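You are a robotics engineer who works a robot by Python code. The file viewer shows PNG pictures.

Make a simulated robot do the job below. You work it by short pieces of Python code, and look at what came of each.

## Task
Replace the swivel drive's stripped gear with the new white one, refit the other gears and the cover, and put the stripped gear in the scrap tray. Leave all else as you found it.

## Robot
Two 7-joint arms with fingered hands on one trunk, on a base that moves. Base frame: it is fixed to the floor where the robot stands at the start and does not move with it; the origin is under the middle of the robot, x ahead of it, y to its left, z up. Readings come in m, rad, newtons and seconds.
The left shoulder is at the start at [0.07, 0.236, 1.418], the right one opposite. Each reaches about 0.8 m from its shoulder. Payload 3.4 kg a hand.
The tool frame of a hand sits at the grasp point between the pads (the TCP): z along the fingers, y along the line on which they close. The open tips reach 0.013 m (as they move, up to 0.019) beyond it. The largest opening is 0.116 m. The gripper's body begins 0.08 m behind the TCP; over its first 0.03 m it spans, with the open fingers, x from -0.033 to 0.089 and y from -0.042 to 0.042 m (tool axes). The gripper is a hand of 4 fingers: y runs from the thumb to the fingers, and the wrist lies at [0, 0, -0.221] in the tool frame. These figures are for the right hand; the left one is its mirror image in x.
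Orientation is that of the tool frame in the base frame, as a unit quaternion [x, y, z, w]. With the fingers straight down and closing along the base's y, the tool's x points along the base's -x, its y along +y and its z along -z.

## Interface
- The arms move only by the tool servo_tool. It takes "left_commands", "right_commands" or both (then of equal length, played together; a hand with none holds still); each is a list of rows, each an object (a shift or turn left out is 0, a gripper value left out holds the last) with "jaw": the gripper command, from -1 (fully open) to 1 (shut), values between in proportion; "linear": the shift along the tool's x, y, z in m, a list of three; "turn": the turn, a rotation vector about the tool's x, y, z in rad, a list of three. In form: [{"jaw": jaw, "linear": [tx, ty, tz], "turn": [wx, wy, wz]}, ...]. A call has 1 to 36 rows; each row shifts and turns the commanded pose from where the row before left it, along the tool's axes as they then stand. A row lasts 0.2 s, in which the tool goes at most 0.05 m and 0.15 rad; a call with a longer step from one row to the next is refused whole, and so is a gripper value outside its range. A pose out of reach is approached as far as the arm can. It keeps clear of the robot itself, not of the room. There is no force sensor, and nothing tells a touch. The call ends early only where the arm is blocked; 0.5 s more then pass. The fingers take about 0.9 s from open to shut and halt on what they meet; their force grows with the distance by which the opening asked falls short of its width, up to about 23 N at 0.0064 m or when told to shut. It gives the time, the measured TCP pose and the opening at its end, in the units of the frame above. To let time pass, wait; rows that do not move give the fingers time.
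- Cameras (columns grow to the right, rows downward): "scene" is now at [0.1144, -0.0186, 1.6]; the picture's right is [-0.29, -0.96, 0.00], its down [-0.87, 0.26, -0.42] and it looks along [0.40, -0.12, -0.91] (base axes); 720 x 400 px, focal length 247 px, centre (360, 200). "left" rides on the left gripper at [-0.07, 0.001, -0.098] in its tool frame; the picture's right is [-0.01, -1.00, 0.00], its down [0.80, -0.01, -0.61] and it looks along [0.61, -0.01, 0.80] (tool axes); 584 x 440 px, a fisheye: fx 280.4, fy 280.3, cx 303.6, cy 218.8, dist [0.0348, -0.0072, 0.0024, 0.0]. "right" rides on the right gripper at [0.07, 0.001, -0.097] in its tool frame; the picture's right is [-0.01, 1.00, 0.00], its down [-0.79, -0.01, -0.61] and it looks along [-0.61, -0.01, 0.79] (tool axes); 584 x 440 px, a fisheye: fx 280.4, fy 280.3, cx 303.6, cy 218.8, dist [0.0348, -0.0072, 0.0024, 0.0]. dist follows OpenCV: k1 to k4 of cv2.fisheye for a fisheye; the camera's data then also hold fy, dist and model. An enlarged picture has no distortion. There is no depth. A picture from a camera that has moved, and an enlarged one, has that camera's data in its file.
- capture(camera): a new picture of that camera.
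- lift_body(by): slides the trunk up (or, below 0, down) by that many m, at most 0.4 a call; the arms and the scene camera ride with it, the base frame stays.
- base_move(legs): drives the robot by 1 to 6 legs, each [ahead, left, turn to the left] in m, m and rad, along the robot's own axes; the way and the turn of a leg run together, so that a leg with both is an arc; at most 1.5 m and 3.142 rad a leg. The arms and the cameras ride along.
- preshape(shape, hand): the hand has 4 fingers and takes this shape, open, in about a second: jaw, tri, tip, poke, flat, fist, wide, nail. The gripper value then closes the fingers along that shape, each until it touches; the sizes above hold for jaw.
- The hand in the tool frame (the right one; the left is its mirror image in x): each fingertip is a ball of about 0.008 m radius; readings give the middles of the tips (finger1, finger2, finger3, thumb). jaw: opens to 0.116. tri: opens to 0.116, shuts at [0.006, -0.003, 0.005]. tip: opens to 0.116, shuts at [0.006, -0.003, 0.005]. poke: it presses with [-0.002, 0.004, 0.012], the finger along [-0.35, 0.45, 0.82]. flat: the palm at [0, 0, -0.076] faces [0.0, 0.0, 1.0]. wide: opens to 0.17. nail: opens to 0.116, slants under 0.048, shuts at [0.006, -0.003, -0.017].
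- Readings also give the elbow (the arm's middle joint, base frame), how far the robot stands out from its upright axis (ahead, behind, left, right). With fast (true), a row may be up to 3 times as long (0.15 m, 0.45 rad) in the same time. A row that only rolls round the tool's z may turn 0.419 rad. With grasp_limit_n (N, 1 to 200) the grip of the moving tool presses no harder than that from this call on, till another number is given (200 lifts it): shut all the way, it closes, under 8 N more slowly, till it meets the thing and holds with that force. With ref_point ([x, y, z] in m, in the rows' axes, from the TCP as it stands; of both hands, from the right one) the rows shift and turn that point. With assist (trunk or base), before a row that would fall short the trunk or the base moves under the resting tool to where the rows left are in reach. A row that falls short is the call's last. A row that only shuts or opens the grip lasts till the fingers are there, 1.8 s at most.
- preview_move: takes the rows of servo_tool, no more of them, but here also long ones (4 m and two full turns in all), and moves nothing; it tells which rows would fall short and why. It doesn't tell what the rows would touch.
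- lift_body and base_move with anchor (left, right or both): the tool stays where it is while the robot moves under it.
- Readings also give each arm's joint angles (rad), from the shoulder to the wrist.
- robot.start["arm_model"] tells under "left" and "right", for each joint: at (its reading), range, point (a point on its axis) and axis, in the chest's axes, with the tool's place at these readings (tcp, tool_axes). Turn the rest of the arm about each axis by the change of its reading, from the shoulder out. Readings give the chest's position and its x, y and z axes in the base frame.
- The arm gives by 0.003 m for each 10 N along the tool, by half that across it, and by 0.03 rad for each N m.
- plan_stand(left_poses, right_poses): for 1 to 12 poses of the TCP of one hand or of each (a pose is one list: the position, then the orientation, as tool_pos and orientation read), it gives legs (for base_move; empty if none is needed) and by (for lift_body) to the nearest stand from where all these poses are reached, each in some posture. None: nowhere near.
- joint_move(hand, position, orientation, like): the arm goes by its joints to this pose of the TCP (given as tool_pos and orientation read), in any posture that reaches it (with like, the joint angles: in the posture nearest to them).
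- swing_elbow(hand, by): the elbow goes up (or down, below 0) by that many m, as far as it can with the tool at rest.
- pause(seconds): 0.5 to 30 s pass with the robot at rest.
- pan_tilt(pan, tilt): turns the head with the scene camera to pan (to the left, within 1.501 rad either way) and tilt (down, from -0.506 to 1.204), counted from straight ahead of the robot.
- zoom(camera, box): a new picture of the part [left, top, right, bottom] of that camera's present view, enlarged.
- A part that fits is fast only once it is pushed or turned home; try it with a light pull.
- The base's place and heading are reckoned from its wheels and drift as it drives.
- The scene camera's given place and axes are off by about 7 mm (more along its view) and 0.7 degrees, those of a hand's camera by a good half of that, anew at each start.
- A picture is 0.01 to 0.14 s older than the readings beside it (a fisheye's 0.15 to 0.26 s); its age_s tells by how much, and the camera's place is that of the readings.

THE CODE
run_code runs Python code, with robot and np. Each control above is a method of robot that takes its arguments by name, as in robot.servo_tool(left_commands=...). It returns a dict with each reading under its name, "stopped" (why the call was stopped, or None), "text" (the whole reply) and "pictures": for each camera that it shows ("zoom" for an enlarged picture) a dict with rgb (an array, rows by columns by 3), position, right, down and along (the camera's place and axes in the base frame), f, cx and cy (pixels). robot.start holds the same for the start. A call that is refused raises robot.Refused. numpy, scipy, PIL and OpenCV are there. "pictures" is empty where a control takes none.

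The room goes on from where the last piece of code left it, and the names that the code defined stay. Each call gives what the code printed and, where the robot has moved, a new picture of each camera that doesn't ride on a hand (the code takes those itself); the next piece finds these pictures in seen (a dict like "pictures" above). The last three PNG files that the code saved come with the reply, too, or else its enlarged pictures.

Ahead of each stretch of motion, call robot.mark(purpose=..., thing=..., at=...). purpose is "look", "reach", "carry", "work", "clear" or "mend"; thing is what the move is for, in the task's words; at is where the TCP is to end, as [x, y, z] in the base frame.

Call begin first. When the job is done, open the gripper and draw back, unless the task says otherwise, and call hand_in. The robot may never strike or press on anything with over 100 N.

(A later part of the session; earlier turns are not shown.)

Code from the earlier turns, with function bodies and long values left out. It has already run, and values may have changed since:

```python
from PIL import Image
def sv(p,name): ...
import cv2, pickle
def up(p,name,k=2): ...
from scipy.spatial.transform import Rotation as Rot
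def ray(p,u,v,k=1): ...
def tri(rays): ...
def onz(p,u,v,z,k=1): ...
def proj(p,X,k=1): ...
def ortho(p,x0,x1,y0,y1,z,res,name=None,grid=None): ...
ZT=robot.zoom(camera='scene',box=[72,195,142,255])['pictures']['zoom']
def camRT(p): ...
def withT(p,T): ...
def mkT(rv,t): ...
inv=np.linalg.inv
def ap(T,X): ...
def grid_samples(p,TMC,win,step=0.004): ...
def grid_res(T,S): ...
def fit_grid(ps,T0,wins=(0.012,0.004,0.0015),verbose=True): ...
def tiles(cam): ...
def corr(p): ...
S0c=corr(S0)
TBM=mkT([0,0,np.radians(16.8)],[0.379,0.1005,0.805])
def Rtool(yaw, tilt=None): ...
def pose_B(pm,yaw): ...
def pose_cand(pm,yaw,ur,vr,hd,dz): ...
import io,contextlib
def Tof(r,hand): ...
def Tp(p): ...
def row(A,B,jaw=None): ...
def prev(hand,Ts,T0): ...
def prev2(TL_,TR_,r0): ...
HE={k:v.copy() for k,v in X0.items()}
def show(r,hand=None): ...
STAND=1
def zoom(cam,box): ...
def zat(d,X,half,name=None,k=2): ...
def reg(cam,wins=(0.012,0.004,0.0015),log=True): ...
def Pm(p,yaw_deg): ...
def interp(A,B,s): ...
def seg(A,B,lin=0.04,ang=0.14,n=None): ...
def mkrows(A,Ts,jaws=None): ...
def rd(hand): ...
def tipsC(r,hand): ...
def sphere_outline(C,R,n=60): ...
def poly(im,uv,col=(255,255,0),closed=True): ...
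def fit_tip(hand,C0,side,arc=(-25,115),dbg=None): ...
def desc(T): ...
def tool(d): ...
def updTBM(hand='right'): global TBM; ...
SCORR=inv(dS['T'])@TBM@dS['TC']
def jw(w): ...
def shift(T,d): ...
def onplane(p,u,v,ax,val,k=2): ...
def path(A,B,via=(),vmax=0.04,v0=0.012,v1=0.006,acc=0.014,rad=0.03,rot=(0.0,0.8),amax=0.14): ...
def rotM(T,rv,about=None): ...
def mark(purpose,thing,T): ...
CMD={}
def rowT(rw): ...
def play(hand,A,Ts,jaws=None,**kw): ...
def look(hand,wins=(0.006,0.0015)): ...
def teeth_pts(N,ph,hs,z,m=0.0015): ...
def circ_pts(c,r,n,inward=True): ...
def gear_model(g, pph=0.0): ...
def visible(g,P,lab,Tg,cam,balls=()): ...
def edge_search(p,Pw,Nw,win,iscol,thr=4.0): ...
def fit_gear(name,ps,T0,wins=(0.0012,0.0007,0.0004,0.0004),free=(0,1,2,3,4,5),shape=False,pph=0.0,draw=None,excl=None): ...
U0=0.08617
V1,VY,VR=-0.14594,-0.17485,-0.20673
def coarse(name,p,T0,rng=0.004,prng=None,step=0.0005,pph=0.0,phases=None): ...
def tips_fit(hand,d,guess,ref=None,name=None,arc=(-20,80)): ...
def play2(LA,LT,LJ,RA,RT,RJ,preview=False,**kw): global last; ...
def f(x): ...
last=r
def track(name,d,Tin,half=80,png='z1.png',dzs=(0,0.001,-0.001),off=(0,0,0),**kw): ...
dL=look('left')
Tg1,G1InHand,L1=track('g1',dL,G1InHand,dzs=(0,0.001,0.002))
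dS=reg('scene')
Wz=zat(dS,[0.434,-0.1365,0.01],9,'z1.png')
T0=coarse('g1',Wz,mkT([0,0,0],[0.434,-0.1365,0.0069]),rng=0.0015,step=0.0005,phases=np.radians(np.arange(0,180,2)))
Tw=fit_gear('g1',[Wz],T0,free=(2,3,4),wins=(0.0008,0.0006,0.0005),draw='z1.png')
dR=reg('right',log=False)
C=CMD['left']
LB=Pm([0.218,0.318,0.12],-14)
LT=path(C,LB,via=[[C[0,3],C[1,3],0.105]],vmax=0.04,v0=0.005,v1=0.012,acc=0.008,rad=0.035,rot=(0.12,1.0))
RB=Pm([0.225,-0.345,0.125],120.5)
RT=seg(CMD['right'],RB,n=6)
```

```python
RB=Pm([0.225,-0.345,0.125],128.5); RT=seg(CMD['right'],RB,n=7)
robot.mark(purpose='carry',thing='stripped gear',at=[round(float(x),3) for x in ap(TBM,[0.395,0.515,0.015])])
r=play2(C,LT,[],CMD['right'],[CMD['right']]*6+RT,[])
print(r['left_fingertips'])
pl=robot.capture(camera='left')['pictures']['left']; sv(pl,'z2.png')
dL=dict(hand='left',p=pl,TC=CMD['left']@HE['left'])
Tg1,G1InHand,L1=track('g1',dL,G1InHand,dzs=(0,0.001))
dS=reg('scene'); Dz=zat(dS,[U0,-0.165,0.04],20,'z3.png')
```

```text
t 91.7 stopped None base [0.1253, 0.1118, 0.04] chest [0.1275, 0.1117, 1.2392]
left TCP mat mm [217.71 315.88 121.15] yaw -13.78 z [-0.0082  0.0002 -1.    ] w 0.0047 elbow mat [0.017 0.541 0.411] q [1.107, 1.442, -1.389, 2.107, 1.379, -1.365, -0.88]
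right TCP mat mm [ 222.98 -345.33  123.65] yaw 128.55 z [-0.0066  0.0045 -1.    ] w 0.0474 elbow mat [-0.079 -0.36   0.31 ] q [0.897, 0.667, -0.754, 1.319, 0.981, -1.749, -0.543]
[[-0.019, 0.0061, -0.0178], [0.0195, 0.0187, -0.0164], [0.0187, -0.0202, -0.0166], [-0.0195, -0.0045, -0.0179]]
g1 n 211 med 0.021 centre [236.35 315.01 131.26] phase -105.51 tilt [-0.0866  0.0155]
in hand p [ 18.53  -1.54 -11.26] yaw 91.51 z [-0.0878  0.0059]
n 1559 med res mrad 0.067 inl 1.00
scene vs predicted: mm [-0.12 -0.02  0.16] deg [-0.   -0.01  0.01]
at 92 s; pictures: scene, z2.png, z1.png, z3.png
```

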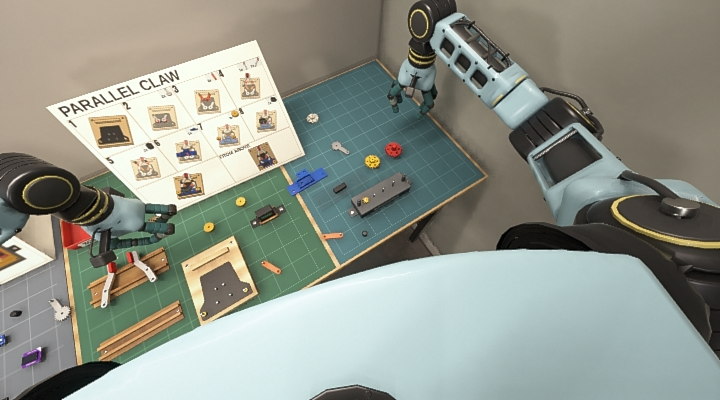

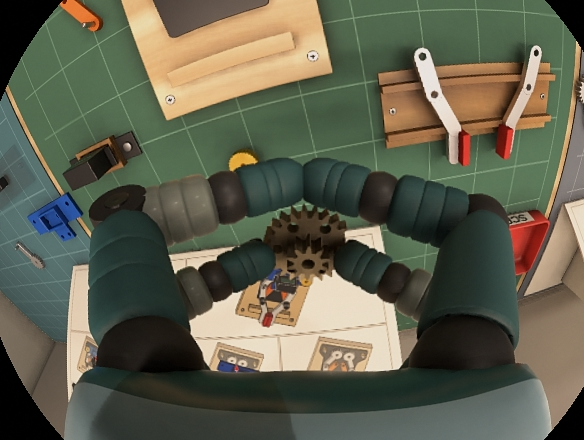

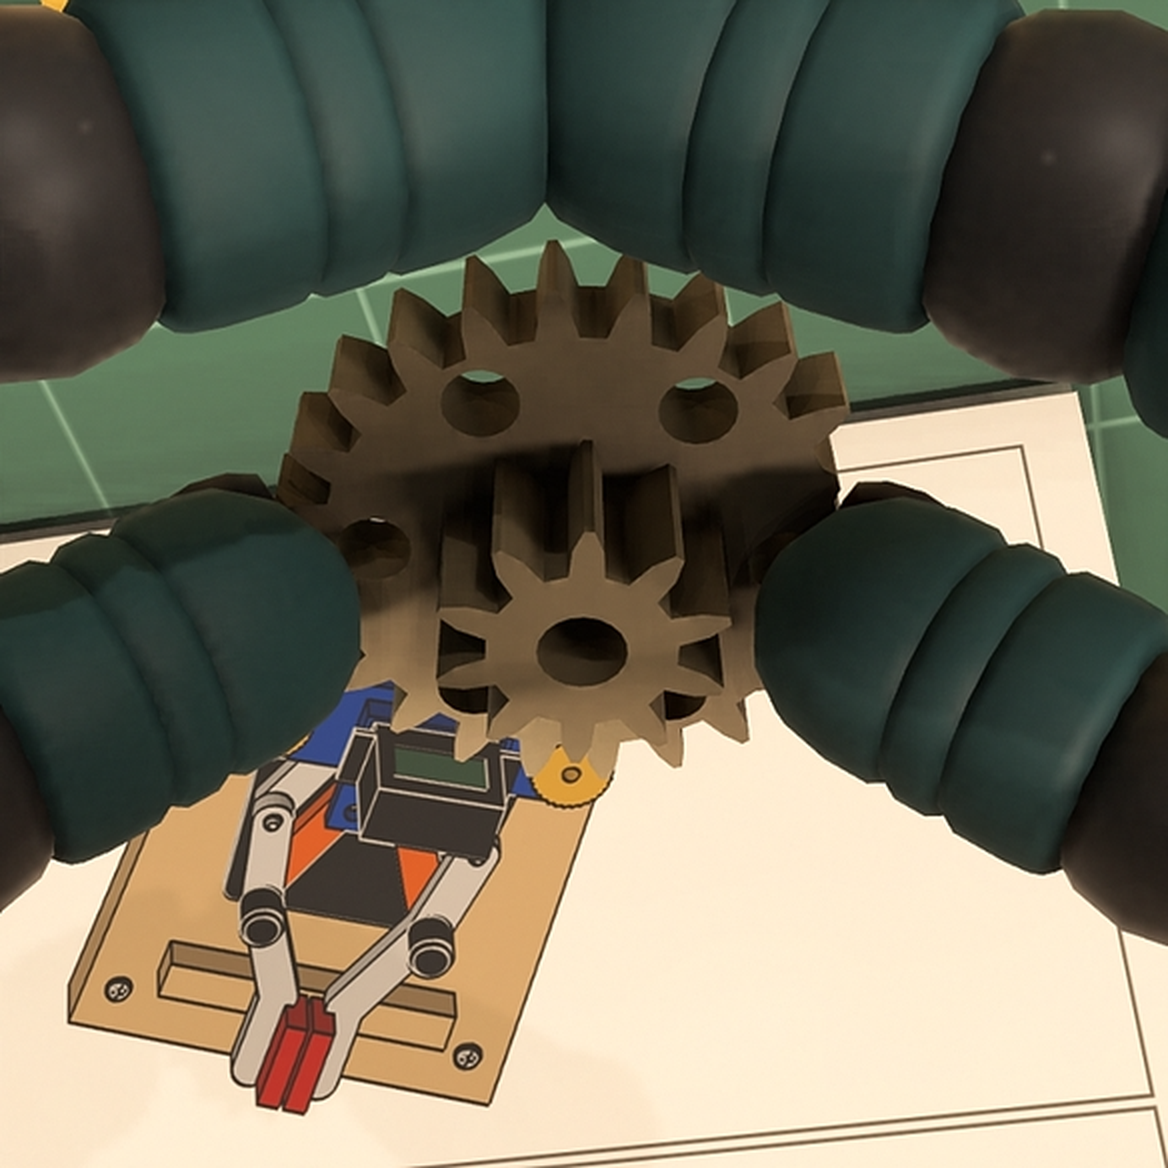

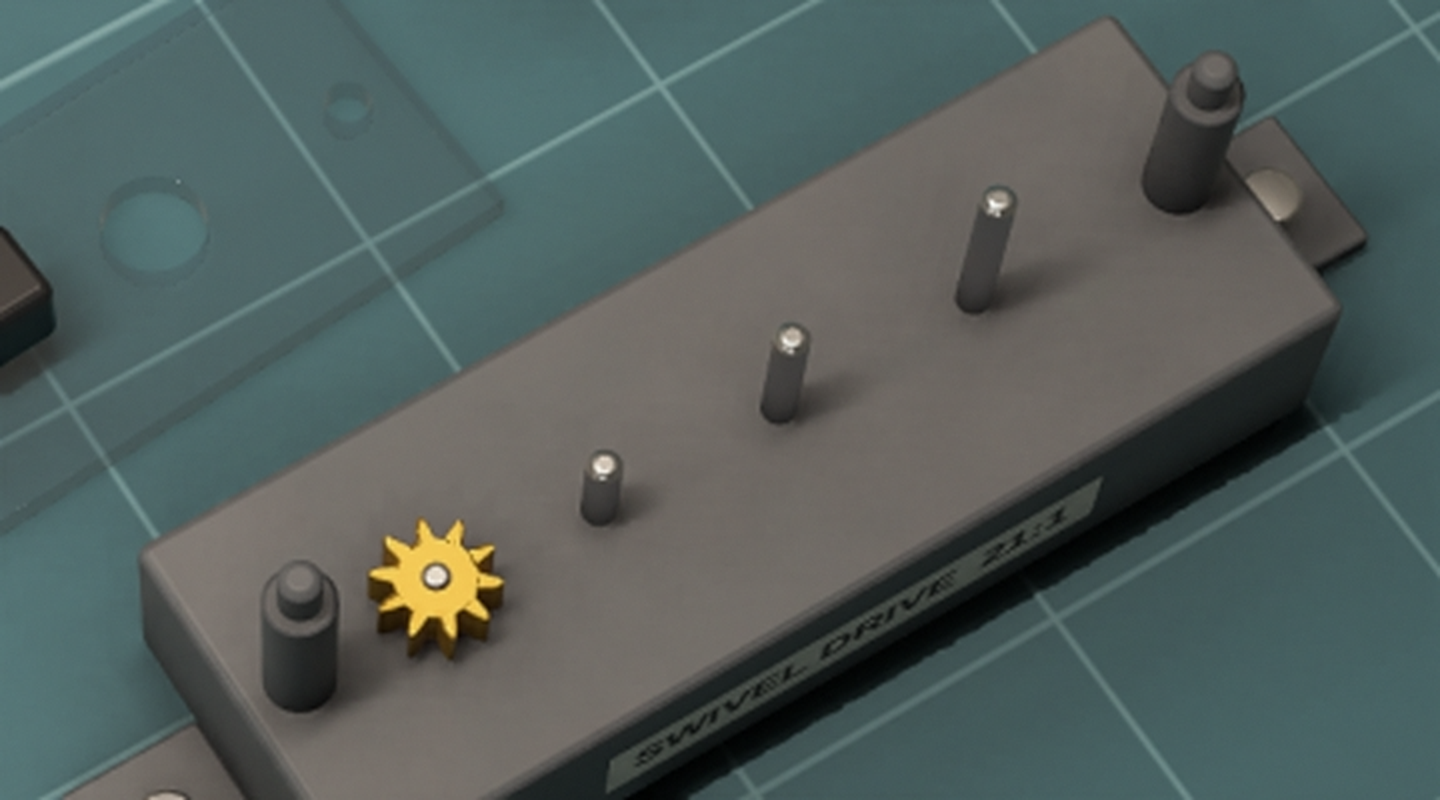

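```python
def base_to(ur,vr,hd):
    global last,STAND
    x,y,th=last['robot x, y, heading']; TR0=inv(TBM)@mkT([0,0,th],[x,y,0]); h0=np.arctan2(TR0[1,0],TR0[0,0])
    ph=hd-h0; d=Rot.from_rotvec([0,0,-h0-ph/2]).apply([ur-TR0[0,3],vr-TR0[1,3],0])*(ph/2)/np.sin(ph/2)
    print('from',TR0[:2,3],h0,'leg',d[:2],ph)
    r=robot.base_move(legs=[[float(d[0]),float(d[1]),float(ph)]]); last=r; STAND+=1; show(r)
    x,y,th=r['robot x, y, heading']; TR1=inv(TBM)@mkT([0,0,th],[x,y,0])
    for h_ in CMD: CMD[h_]=TR1@inv(TR0)@CMD[h_]
    return r
r=base_to(-0.13,0.11,0.0)
TBM_old=TBM.copy()
dS=reg('scene'); TBM=dS['T']@SCORR@inv(dS['TC']); print(desc(TBM),desc(TBM_old))
for h_ in CMD: CMD[h_]=inv(TBM)@TBM_old@CMD[h_]; print(desc(CMD[h_]))
pl=robot.capture(camera='left')['pictures']['left']; sv(pl,'z2.png')
dL=dict(hand='left',p=pl,TC=CMD['left']@HE['left'])
Tg1,G1InHand,L1=track('g1',dL,G1InHand@mkT([-0.04,0,0],[0,0,0]),dzs=(0,0.001))
```

```text
from [-0.2339  0.0826] -0.2504517036026099 leg [0.0999 0.0402] 0.2504517036026099
t 93.9 stopped None base [0.2164, 0.165, 0.288] chest [0.2193, 0.1686, 1.2378]
left TCP mat mm [246.41 449.24 119.75] yaw 0.72 z [-0.0062 -0.0011 -1.    ] w 0.0047 elbow mat [-0.003  0.613  0.411] q [1.107, 1.442, -1.389, 2.107, 1.379, -1.365, -0.88]
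right TCP mat mm [ 421.04 -187.96  124.95] yaw 143.44 z [-0.0018  0.0009 -1.    ] w 0.0474 elbow mat [ 0.128 -0.281  0.308] q [0.897, 0.667, -0.754, 1.323, 0.979, -1.745, -0.543]
n 1328 med res mrad 0.065 inl 1.00
scene vs predicted: mm [-0.37  0.26  0.  ] deg [ 0.01 -0.09 -0.12]
p [373.14  99.03 803.58] yaw 16.50 z [0.0002 0.0005] p [373.07  99.6  803.55] yaw 16.64 z [0. 0.]
p [ 418.99 -192.83  125.05] yaw 142.85 z [0.0004 0.0004]
p [247.86 447.75 120.25] yaw 0.35 z [0.0004 0.0004]
g1 n 303 med 0.022 centre [266.4  449.44 131.53] phase -91.18 tilt [-0.0907 -0.0073]
in hand p [ 18.55  -1.58 -11.27] yaw 91.53 z [-0.0903  0.0064]
at 94 s; pictures: scene, z2.png, z1.png
```

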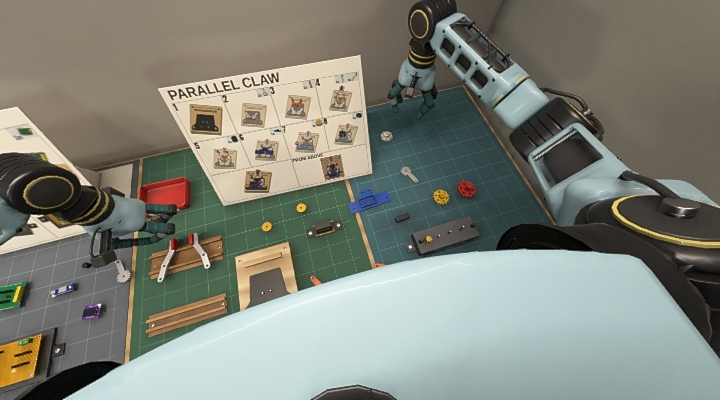

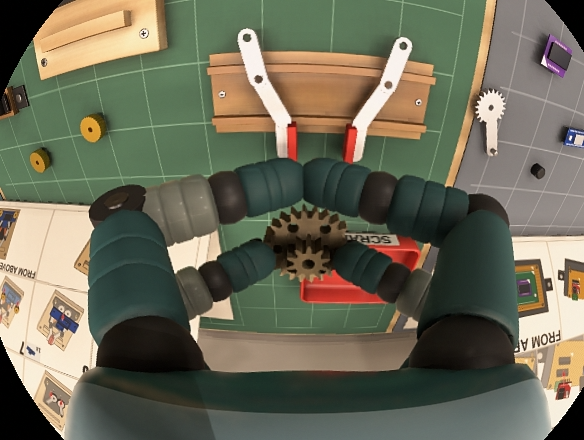

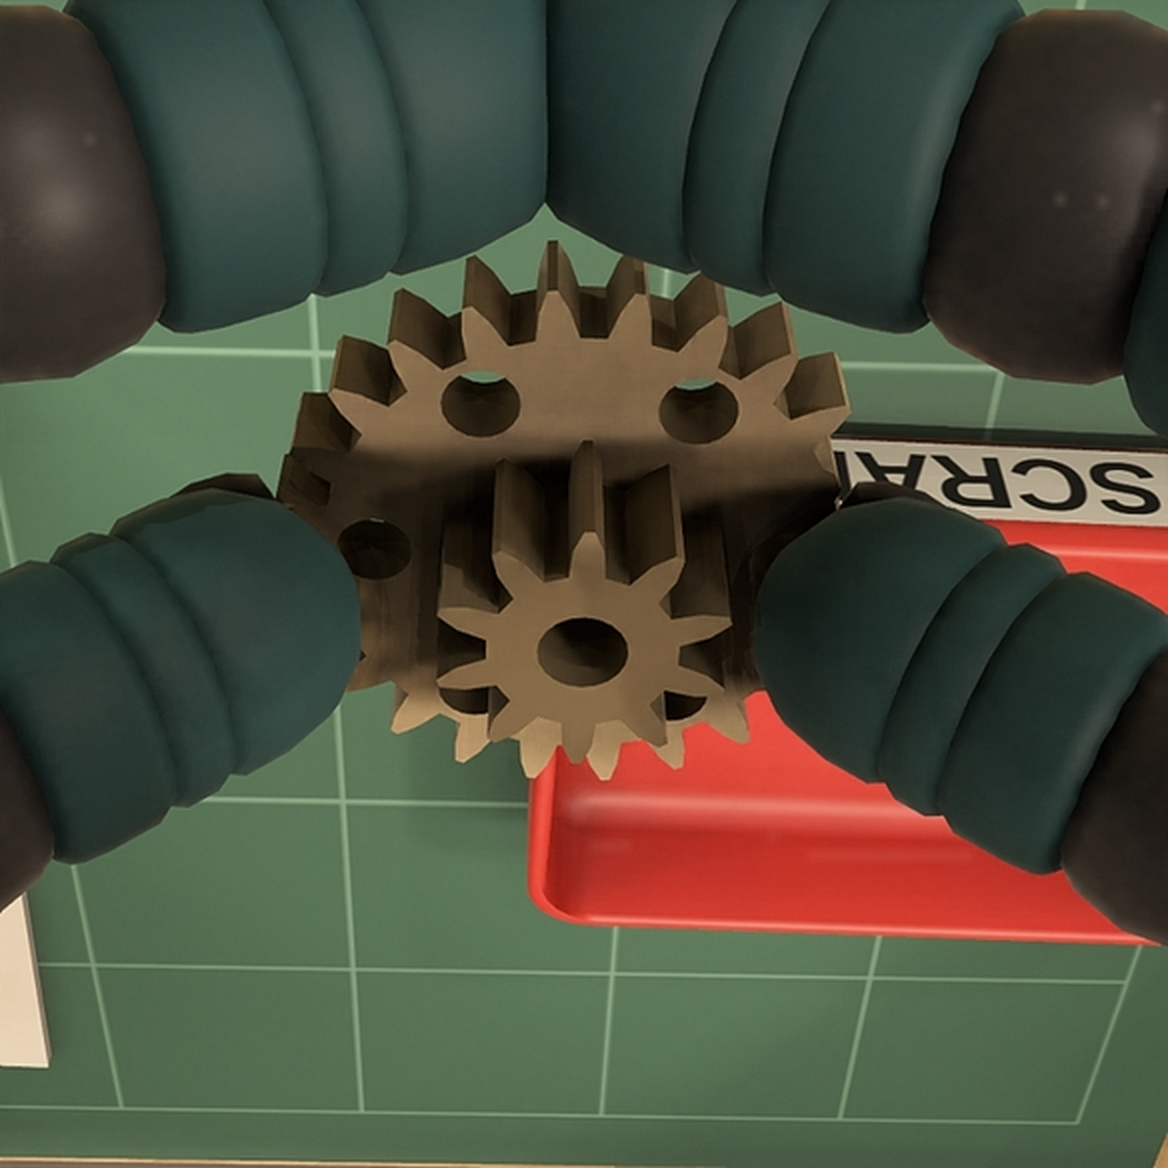

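```python
Ta=zat(dS,[0.405,0.515,0.02],22,'z1.png')
Tb=withT(zoom('left',[290,205,440,325]),dL['TC']); up(Tb,'z2.png')
pt=withT(pl,HE['left']); print('knuckle',onplane(pt,117,203,0,-0.030,1))
Tc=zat(dS,[0.40,-0.08,0.06],34,'z3.png')
```

```text
knuckle [-0.03    0.0483 -0.0464]
at 94 s; pictures: z1.png, z2.png, z3.png
```

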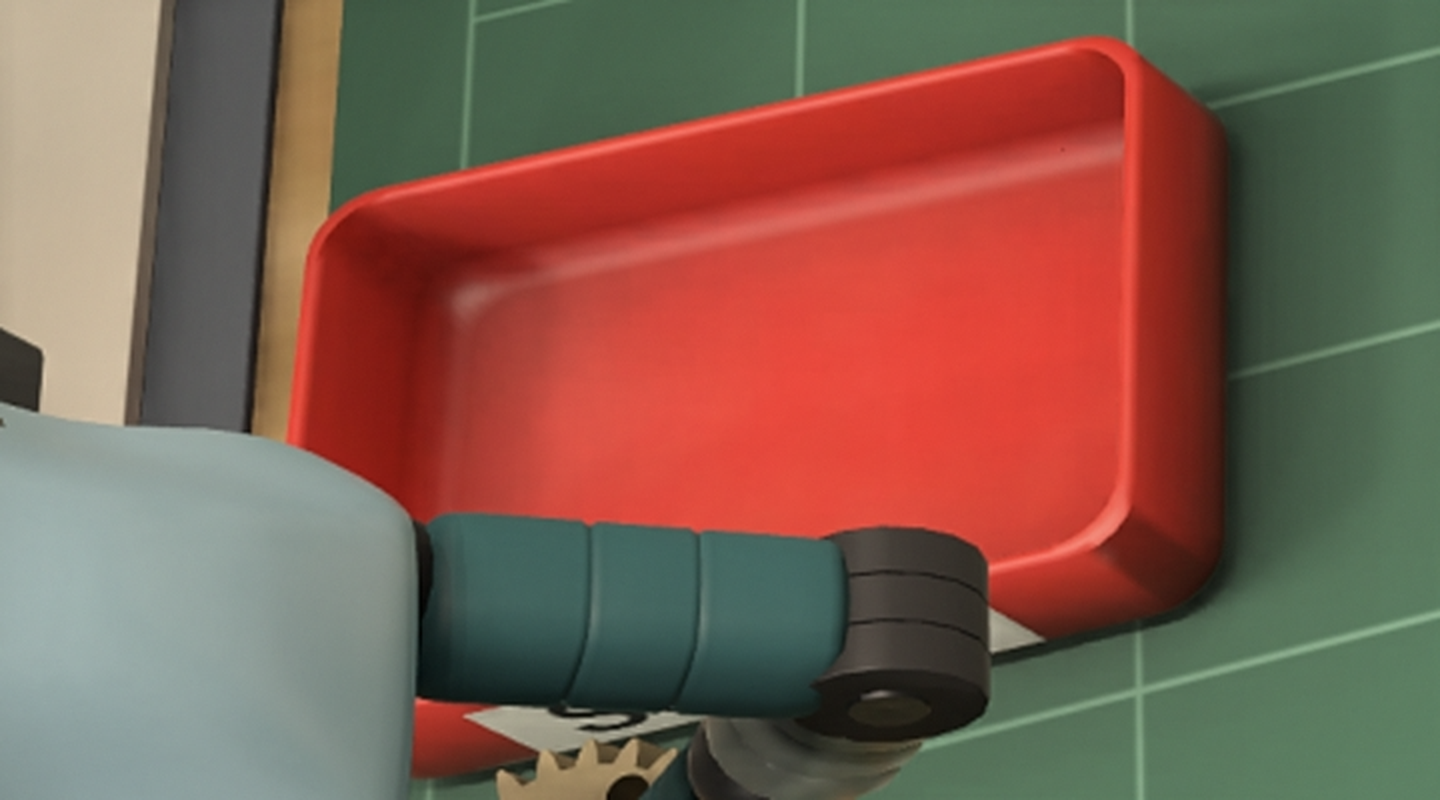

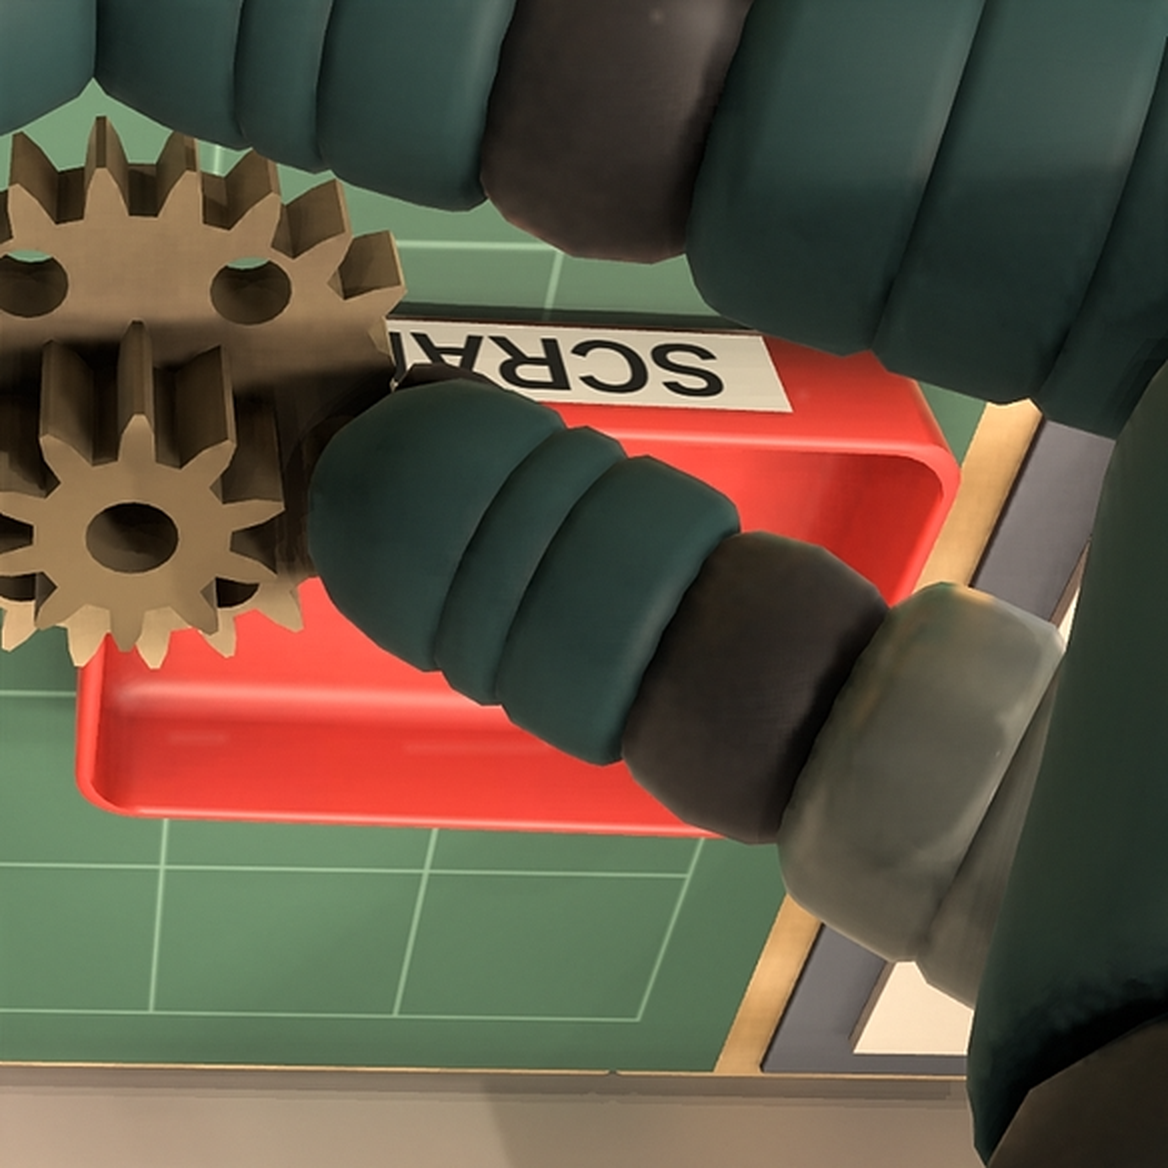

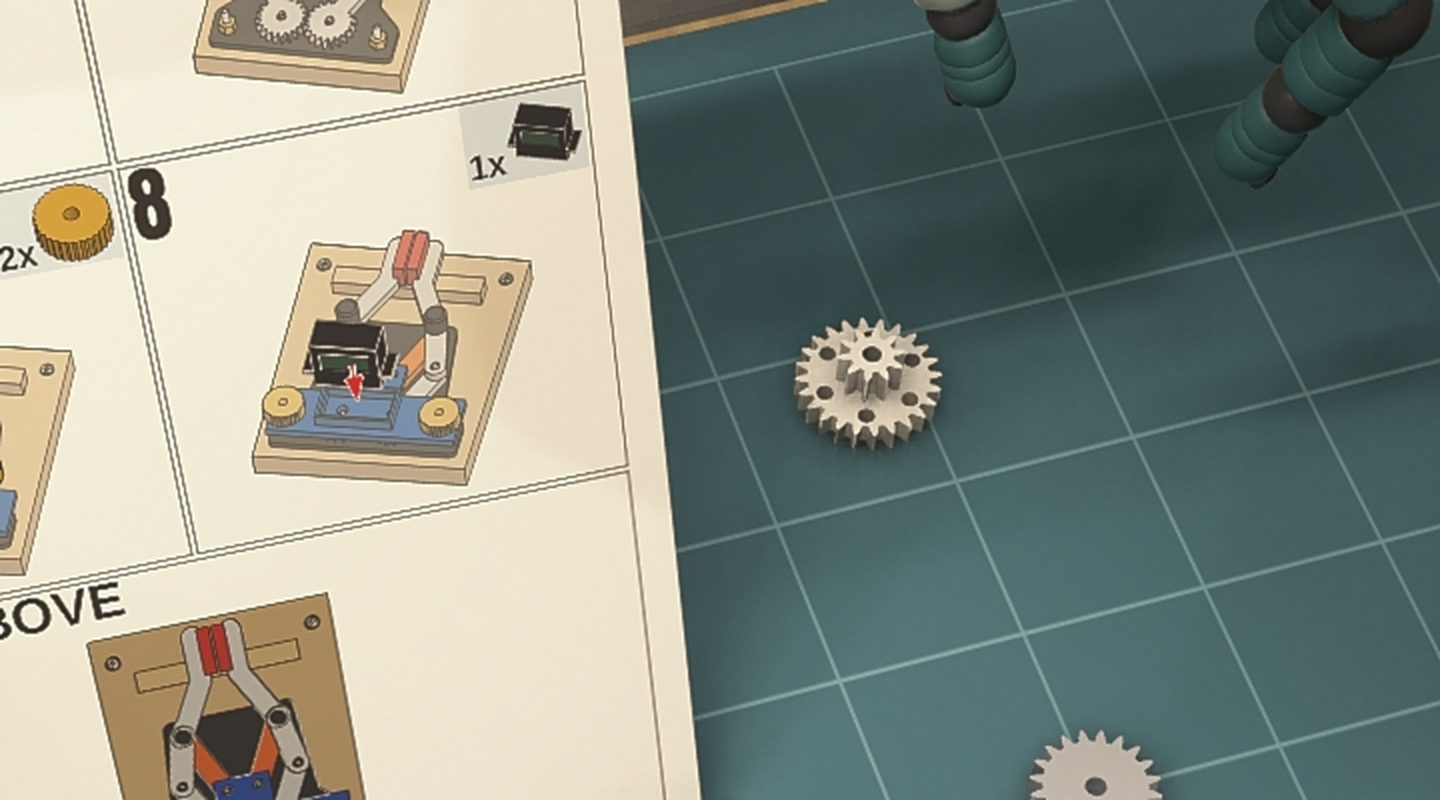

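```python
X,e=tri([ray(Ta,1120,47,2),ray(Tb,92,800,2),ray(corr(ZT),892,140,2)]); print('far right rim',X*1000,e*1000); zr=X[2]
for uv in((1120,47),(330,215),(1112,525),(295,440)): print(onz(Ta,*uv,zr,2)*1000)
print('front left',onz(Tb,945,455,zr,2)*1000, 'front rim',onz(Tb,750,440,zr,2)*1000)
Sn=withT(dS['p'],dS['TC'])
for n,a,b in(('TR',(226,83),(361,55)),('TL',(75,139),(158,87)),('FR',(272,164),(371,173))):
    print(n,*[x*1000 for x in tri([ray(S0c,*a),ray(Sn,*b)])])
print('FL',onz(Sn,223,205,0.003)*1000,'FR',onz(Sn,371.5,173,0.003)*1000,'other board foot',onz(Sn,87,234,0.003)*1000)
dR=look('right'); sv(dR['p'],'z1.png')
Wr=zat(dR,[0.434,-0.1367,0.01],40,'z2.png')
Tw=fit_gear('g1',[Wr],Tw,wins=(0.0008,0.0005,0.0004))
```

```text
far right rim [437.4361 449.6225  33.9727] [0.993  0.2466 0.8818]
[438.6548 450.2439  33.9727]
[442.4121 561.6094  33.9727]
[357.4312 452.1965  33.9727]
[405.1024 564.3014  33.9727]
front left [361.511  560.6112  33.9727] front rim [359.1714 534.3237  33.9727]
TR [451.7494 -55.597  277.8855] [0.1812 0.1812]
TL [570.0649 399.7528 210.345 ] [0.058 0.058]
FR [321.3526 -49.2848   7.7958] [0.9814 0.9814]
FL [343.1295 369.525    3.    ] FR [322.702  -51.0617   3.    ] other board foot [360.621  711.4189   3.    ]
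  cam-derived tool vs reading mm [-0.69  1.23  1.4 ] [ 0.06 -0.08  0.29]
n 791 med res mrad 0.073 inl 1.00
right vs predicted: mm [-1.35  0.13  0.92] deg [ 0.07  0.1  -0.01]
TRUE p [ 421.52 -185.45  124.45] yaw 143.35 z [-0.0011  0.0013]
true-cmd mm [ 2.54  7.38 -0.6 ] rot mrad [0.9 1.5 8.6]
g1 n 541 med 0.013 centre [ 434.02 -136.68    6.77] phase 97.92 tilt [0.0013 0.0002]
at 94 s; pictures: z1.png, z2.png
```

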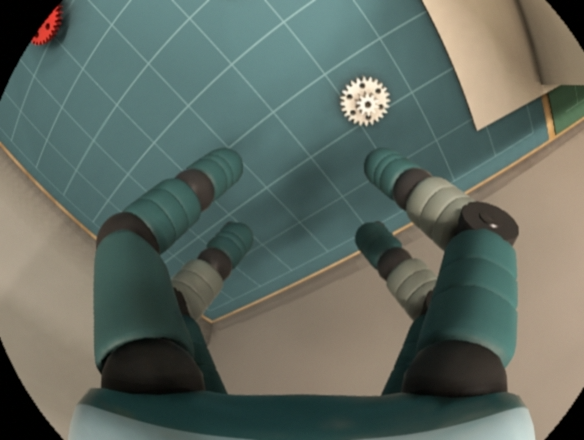

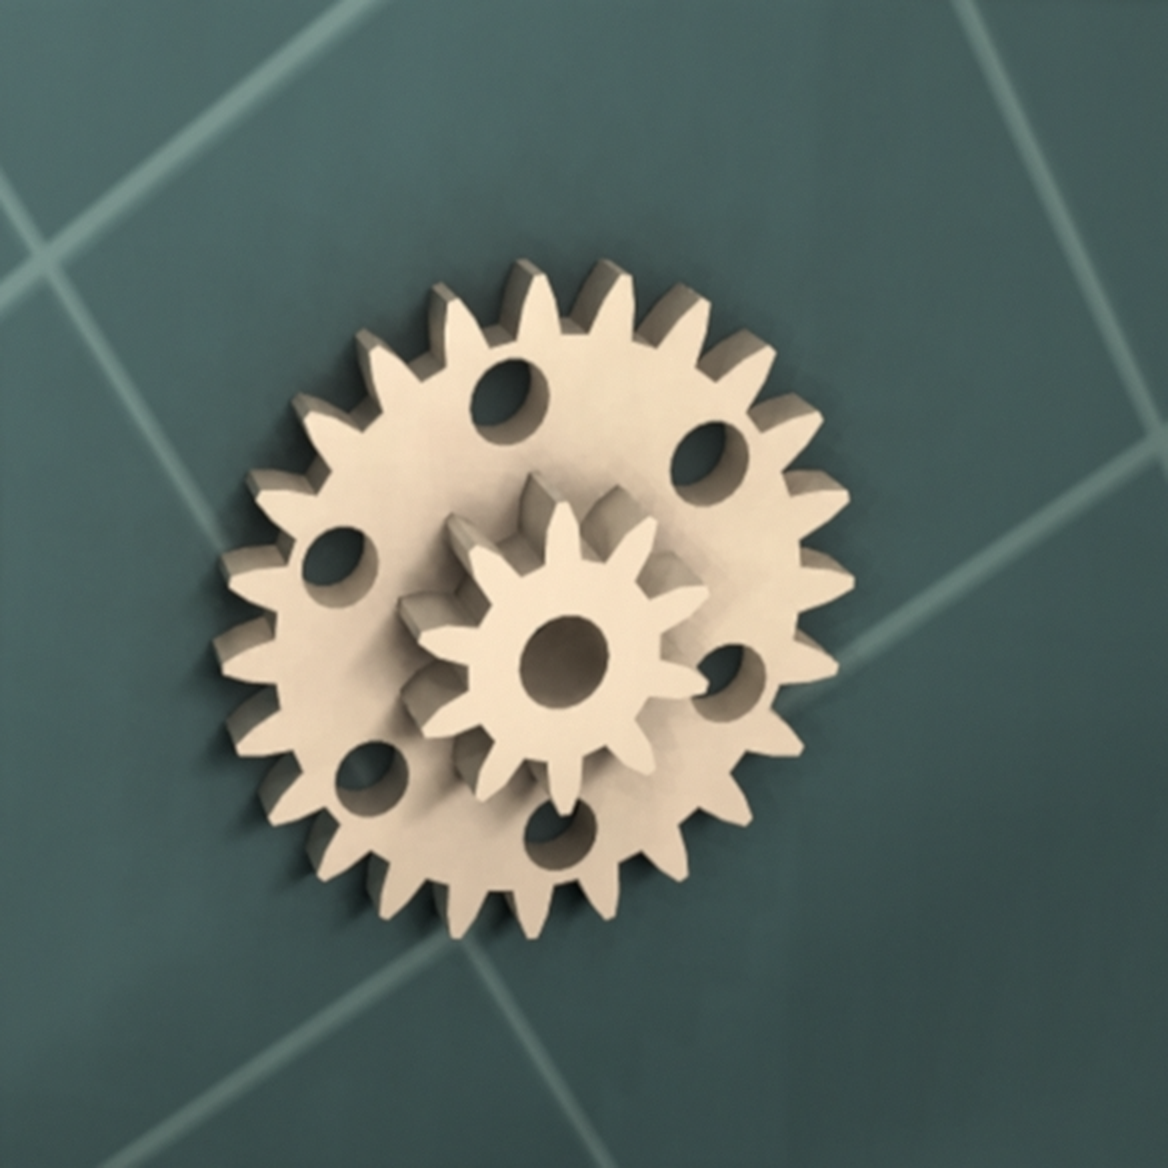

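```python
r=robot.preshape(shape='nail',hand='right'); last=r
CMD['right']=tool(dR); CMD['left']=interp(CMD['left'],rd('left'),0.6); CMD['left'][:3,:3]=Rtool(np.radians(0.7))
WY=142.92
WG=Pm([0,0,0],WY); WG[:3,3]=np.array([Tw[0,3],Tw[1,3],-0.0046])-0.019*WG[:3,0]
RH=shift(WG,[0,0,0.030]); LH=Pm([0.3945,0.507,0.045],1.5)
LT=path(CMD['left'],LH,via=[[0.385,0.503,0.115]],vmax=0.035,v0=0.01,v1=0.006,acc=0.009,rad=0.04)
RT=path(CMD['right'],RH,via=[RH[:3,3]+[0,0,0.06]],vmax=0.017,v0=0.008,v1=0.006,acc=0.006,rad=0.03)
LT+= [LH]*2; RT+=[RH]*2
print(len(LT),len(RT))
RJ=[jw(0.09),jw(0.065),jw(0.045),jw(0.033)]
pv=play2(CMD['left'],LT,[],CMD['right'],RT,RJ,preview=True); print(pv[:250])
if pv.startswith('every'):
    r=play2(CMD['left'],LT,[],CMD['right'],RT,RJ); print(r['right_fingertips'])
    pl=robot.capture(camera='left')['pictures']['left']; sv(pl,'z2.png')
    dL=dict(hand='left',p=pl,TC=CMD['left']@HE['left'])
    im=cv2.resize(pl['rgb'],None,fx=2,fy=2,interpolation=cv2.INTER_CUBIC)
    cs=np.array([[0.3565,0.4502],[0.4397,0.4482],[0.4435,0.5628],[0.3603,0.5650]])
    pts=np.vstack([np.linspace(cs[i],cs[(i+1)%4],20) for i in range(4)])
    poly(im,proj(withT(pl,dL['TC']),np.c_[pts,np.full(len(pts),0.034)],2)); Image.fromarray(im).save('z2.png')
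    dR=look('right'); Wr=zat(dR,Tw[:3,3],90,'z1.png'); Tw=fit_gear('g1',[Wr],Tw,wins=(0.0008,0.0005,0.0004)); print(desc(inv(tool(dR))@Tw))
```

```text
12 11
every row is in reach
left fingertips at the last pose, as now bent (base frame): [[0.589, 0.686, 0.866], [0.629, 0.687, 0.865], [0.617, 0.724, 0.865], [0.585, 0.698, 0.866]]
right fingertips at the last pose, as now bent (base frame): [[0.851, 0.152
t 97.4 stopped None base [0.2164, 0.165, 0.288] chest [0.2188, 0.1679, 1.2403]
left TCP mat mm [394.19 509.17  44.58] yaw 2.03 z [-0.0061 -0.0028 -1.    ] w 0.0047 elbow mat [0.104 0.549 0.358] q [1.094, 0.941, -1.379, 1.185, 1.388, -1.29, -1.3]
right TCP mat mm [ 448.41 -147.56   25.23] yaw 142.88 z [ 0.0039 -0.0014 -1.    ] w 0.0325 elbow mat [ 0.153 -0.22   0.289] q [0.89, 0.438, -0.843, 0.955, 0.859, -1.496, -0.606]
[[0.0187, 0.0251, -0.0176], [-0.0191, 0.0238, -0.018], [-0.0187, -0.0253, -0.0166], [0.019, -0.0247, -0.0174]]
  cam-derived tool vs reading mm [-1.27  0.12 -0.41] [0.11 0.08 0.12]
n 353 med res mrad 0.104 inl 1.00
right vs predicted: mm [-0.05  0.38  0.62] deg [ 0.02  0.07 -0.1 ]
TRUE p [ 449.51 -147.72   26.24] yaw 142.89 z [ 0.0014 -0.0019]
true-cmd mm [0.33 0.41 0.84] rot mrad [-1.9 -1.4 -0.6]
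g1 n 530 med 0.025 centre [ 433.97 -136.68    7.  ] phase 97.92 tilt [ 0.0008 -0.0011]
p [19.09 -0.56 19.2 ] yaw 44.97 z [-0.0036 -0.0011]
at 97 s; pictures: scene, z2.png, z1.png
```

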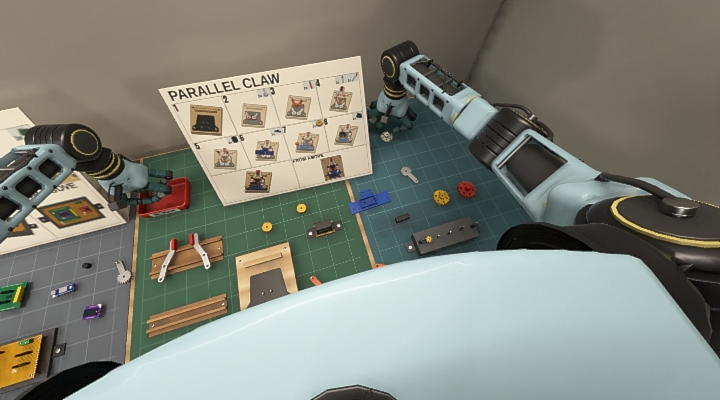

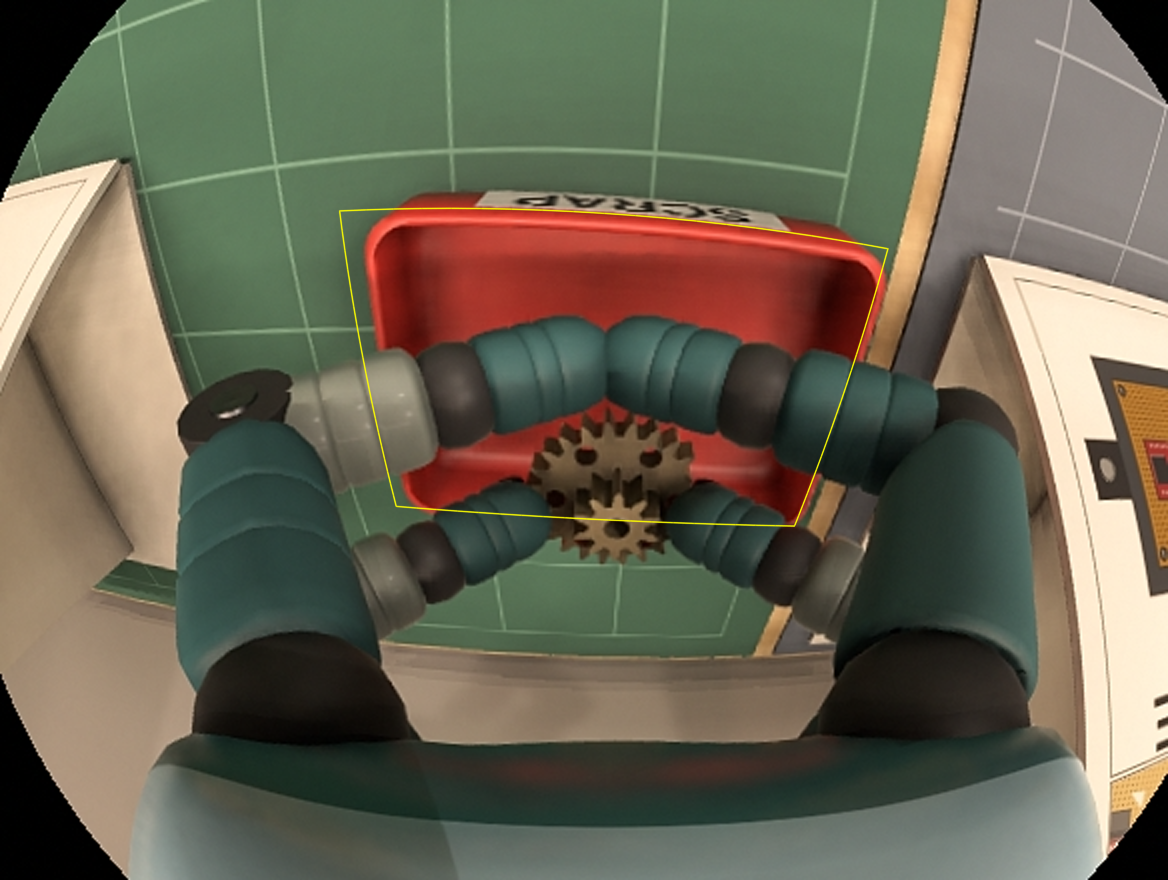

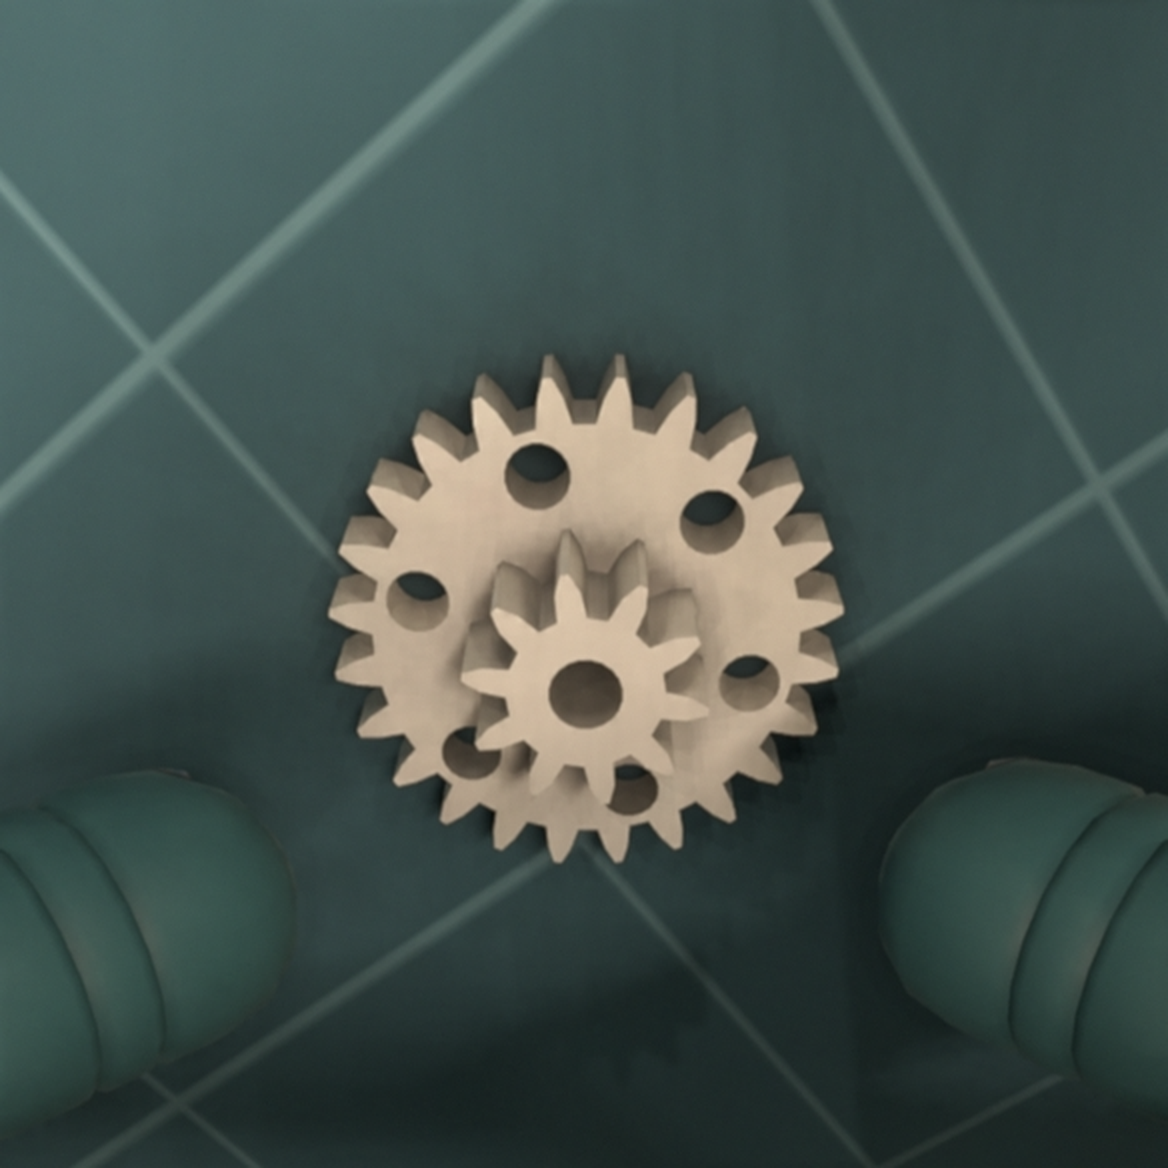

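```python
CL=CMD['left']; LB=shift(CL,[0,0.001,-0.037])
LT=path(CL,LB,v0=0.012,v1=0.004,acc=0.006); n=len(LT); LT+=[LB]*4; LJ=[None]*(n+1)+[jw(0.034)]
CR=CMD['right']; RB=shift(WG,-0.0005*WG[:3,1])
RT=path(CR,RB,v0=0.010,v1=0.003,acc=0.005)
r=play2(CL,LT,LJ,CR,RT,[]); print(r['left_fingertips'],r['right_fingertips'])
pl=robot.capture(camera='left')['pictures']['left']; up(pl,'z2.png')
dR=look('right'); Wr=zat(dR,Tw[:3,3],90,'z1.png'); Tw=fit_gear('g1',[Wr],Tw,wins=(0.0008,0.0005,0.0004)); print(desc(inv(tool(dR))@Tw))
```

```text
t 99.6 stopped None base [0.2164, 0.165, 0.288] chest [0.2189, 0.1679, 1.2403]
left TCP mat mm [393.29 511.75   6.48] yaw 2.03 z [-0.0061 -0.0028 -1.    ] w 0.0338 elbow mat [0.107 0.54  0.34 ] q [1.037, 0.878, -1.381, 1.079, 1.379, -1.216, -1.34]
right TCP mat mm [ 450.2  -147.56   -3.67] yaw 142.88 z [ 0.0039 -0.0014 -1.    ] w 0.0325 elbow mat [ 0.153 -0.206  0.284] q [0.881, 0.386, -0.853, 0.831, 0.841, -1.41, -0.649]
[[-0.0186, 0.0252, -0.0167], [0.0187, 0.025, -0.0175], [0.019, -0.0239, -0.0173], [-0.0191, -0.0239, -0.0174]] [[0.0187, 0.0251, -0.0176], [-0.0191, 0.0238, -0.018], [-0.0187, -0.0253, -0.0166], [0.019, -0.0247, -0.0174]]
  cam-derived tool vs reading mm [ 0.03 -0.69  1.35] [ 0.08 -0.03  0.09]
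n 206 med res mrad 0.128 inl 1.00
right vs predicted: mm [0.35 0.55 0.35] deg [ 0.13  0.04 -0.09]
TRUE p [ 449.98 -147.35   -4.82] yaw 142.89 z [ 0.0015 -0.0019]
true-cmd mm [ 1.11  1.18 -0.22] rot mrad [-1.9 -1.5 -0.6]
g1 n 495 med 0.017 centre [ 433.99 -136.66    7.03] phase 97.95 tilt [ 0.0003 -0.0011]
p [ 19.18  -1.14 -11.9 ] yaw 44.94 z [-0.0032 -0.0013]
at 100 s; pictures: scene, z2.png, z1.png
```

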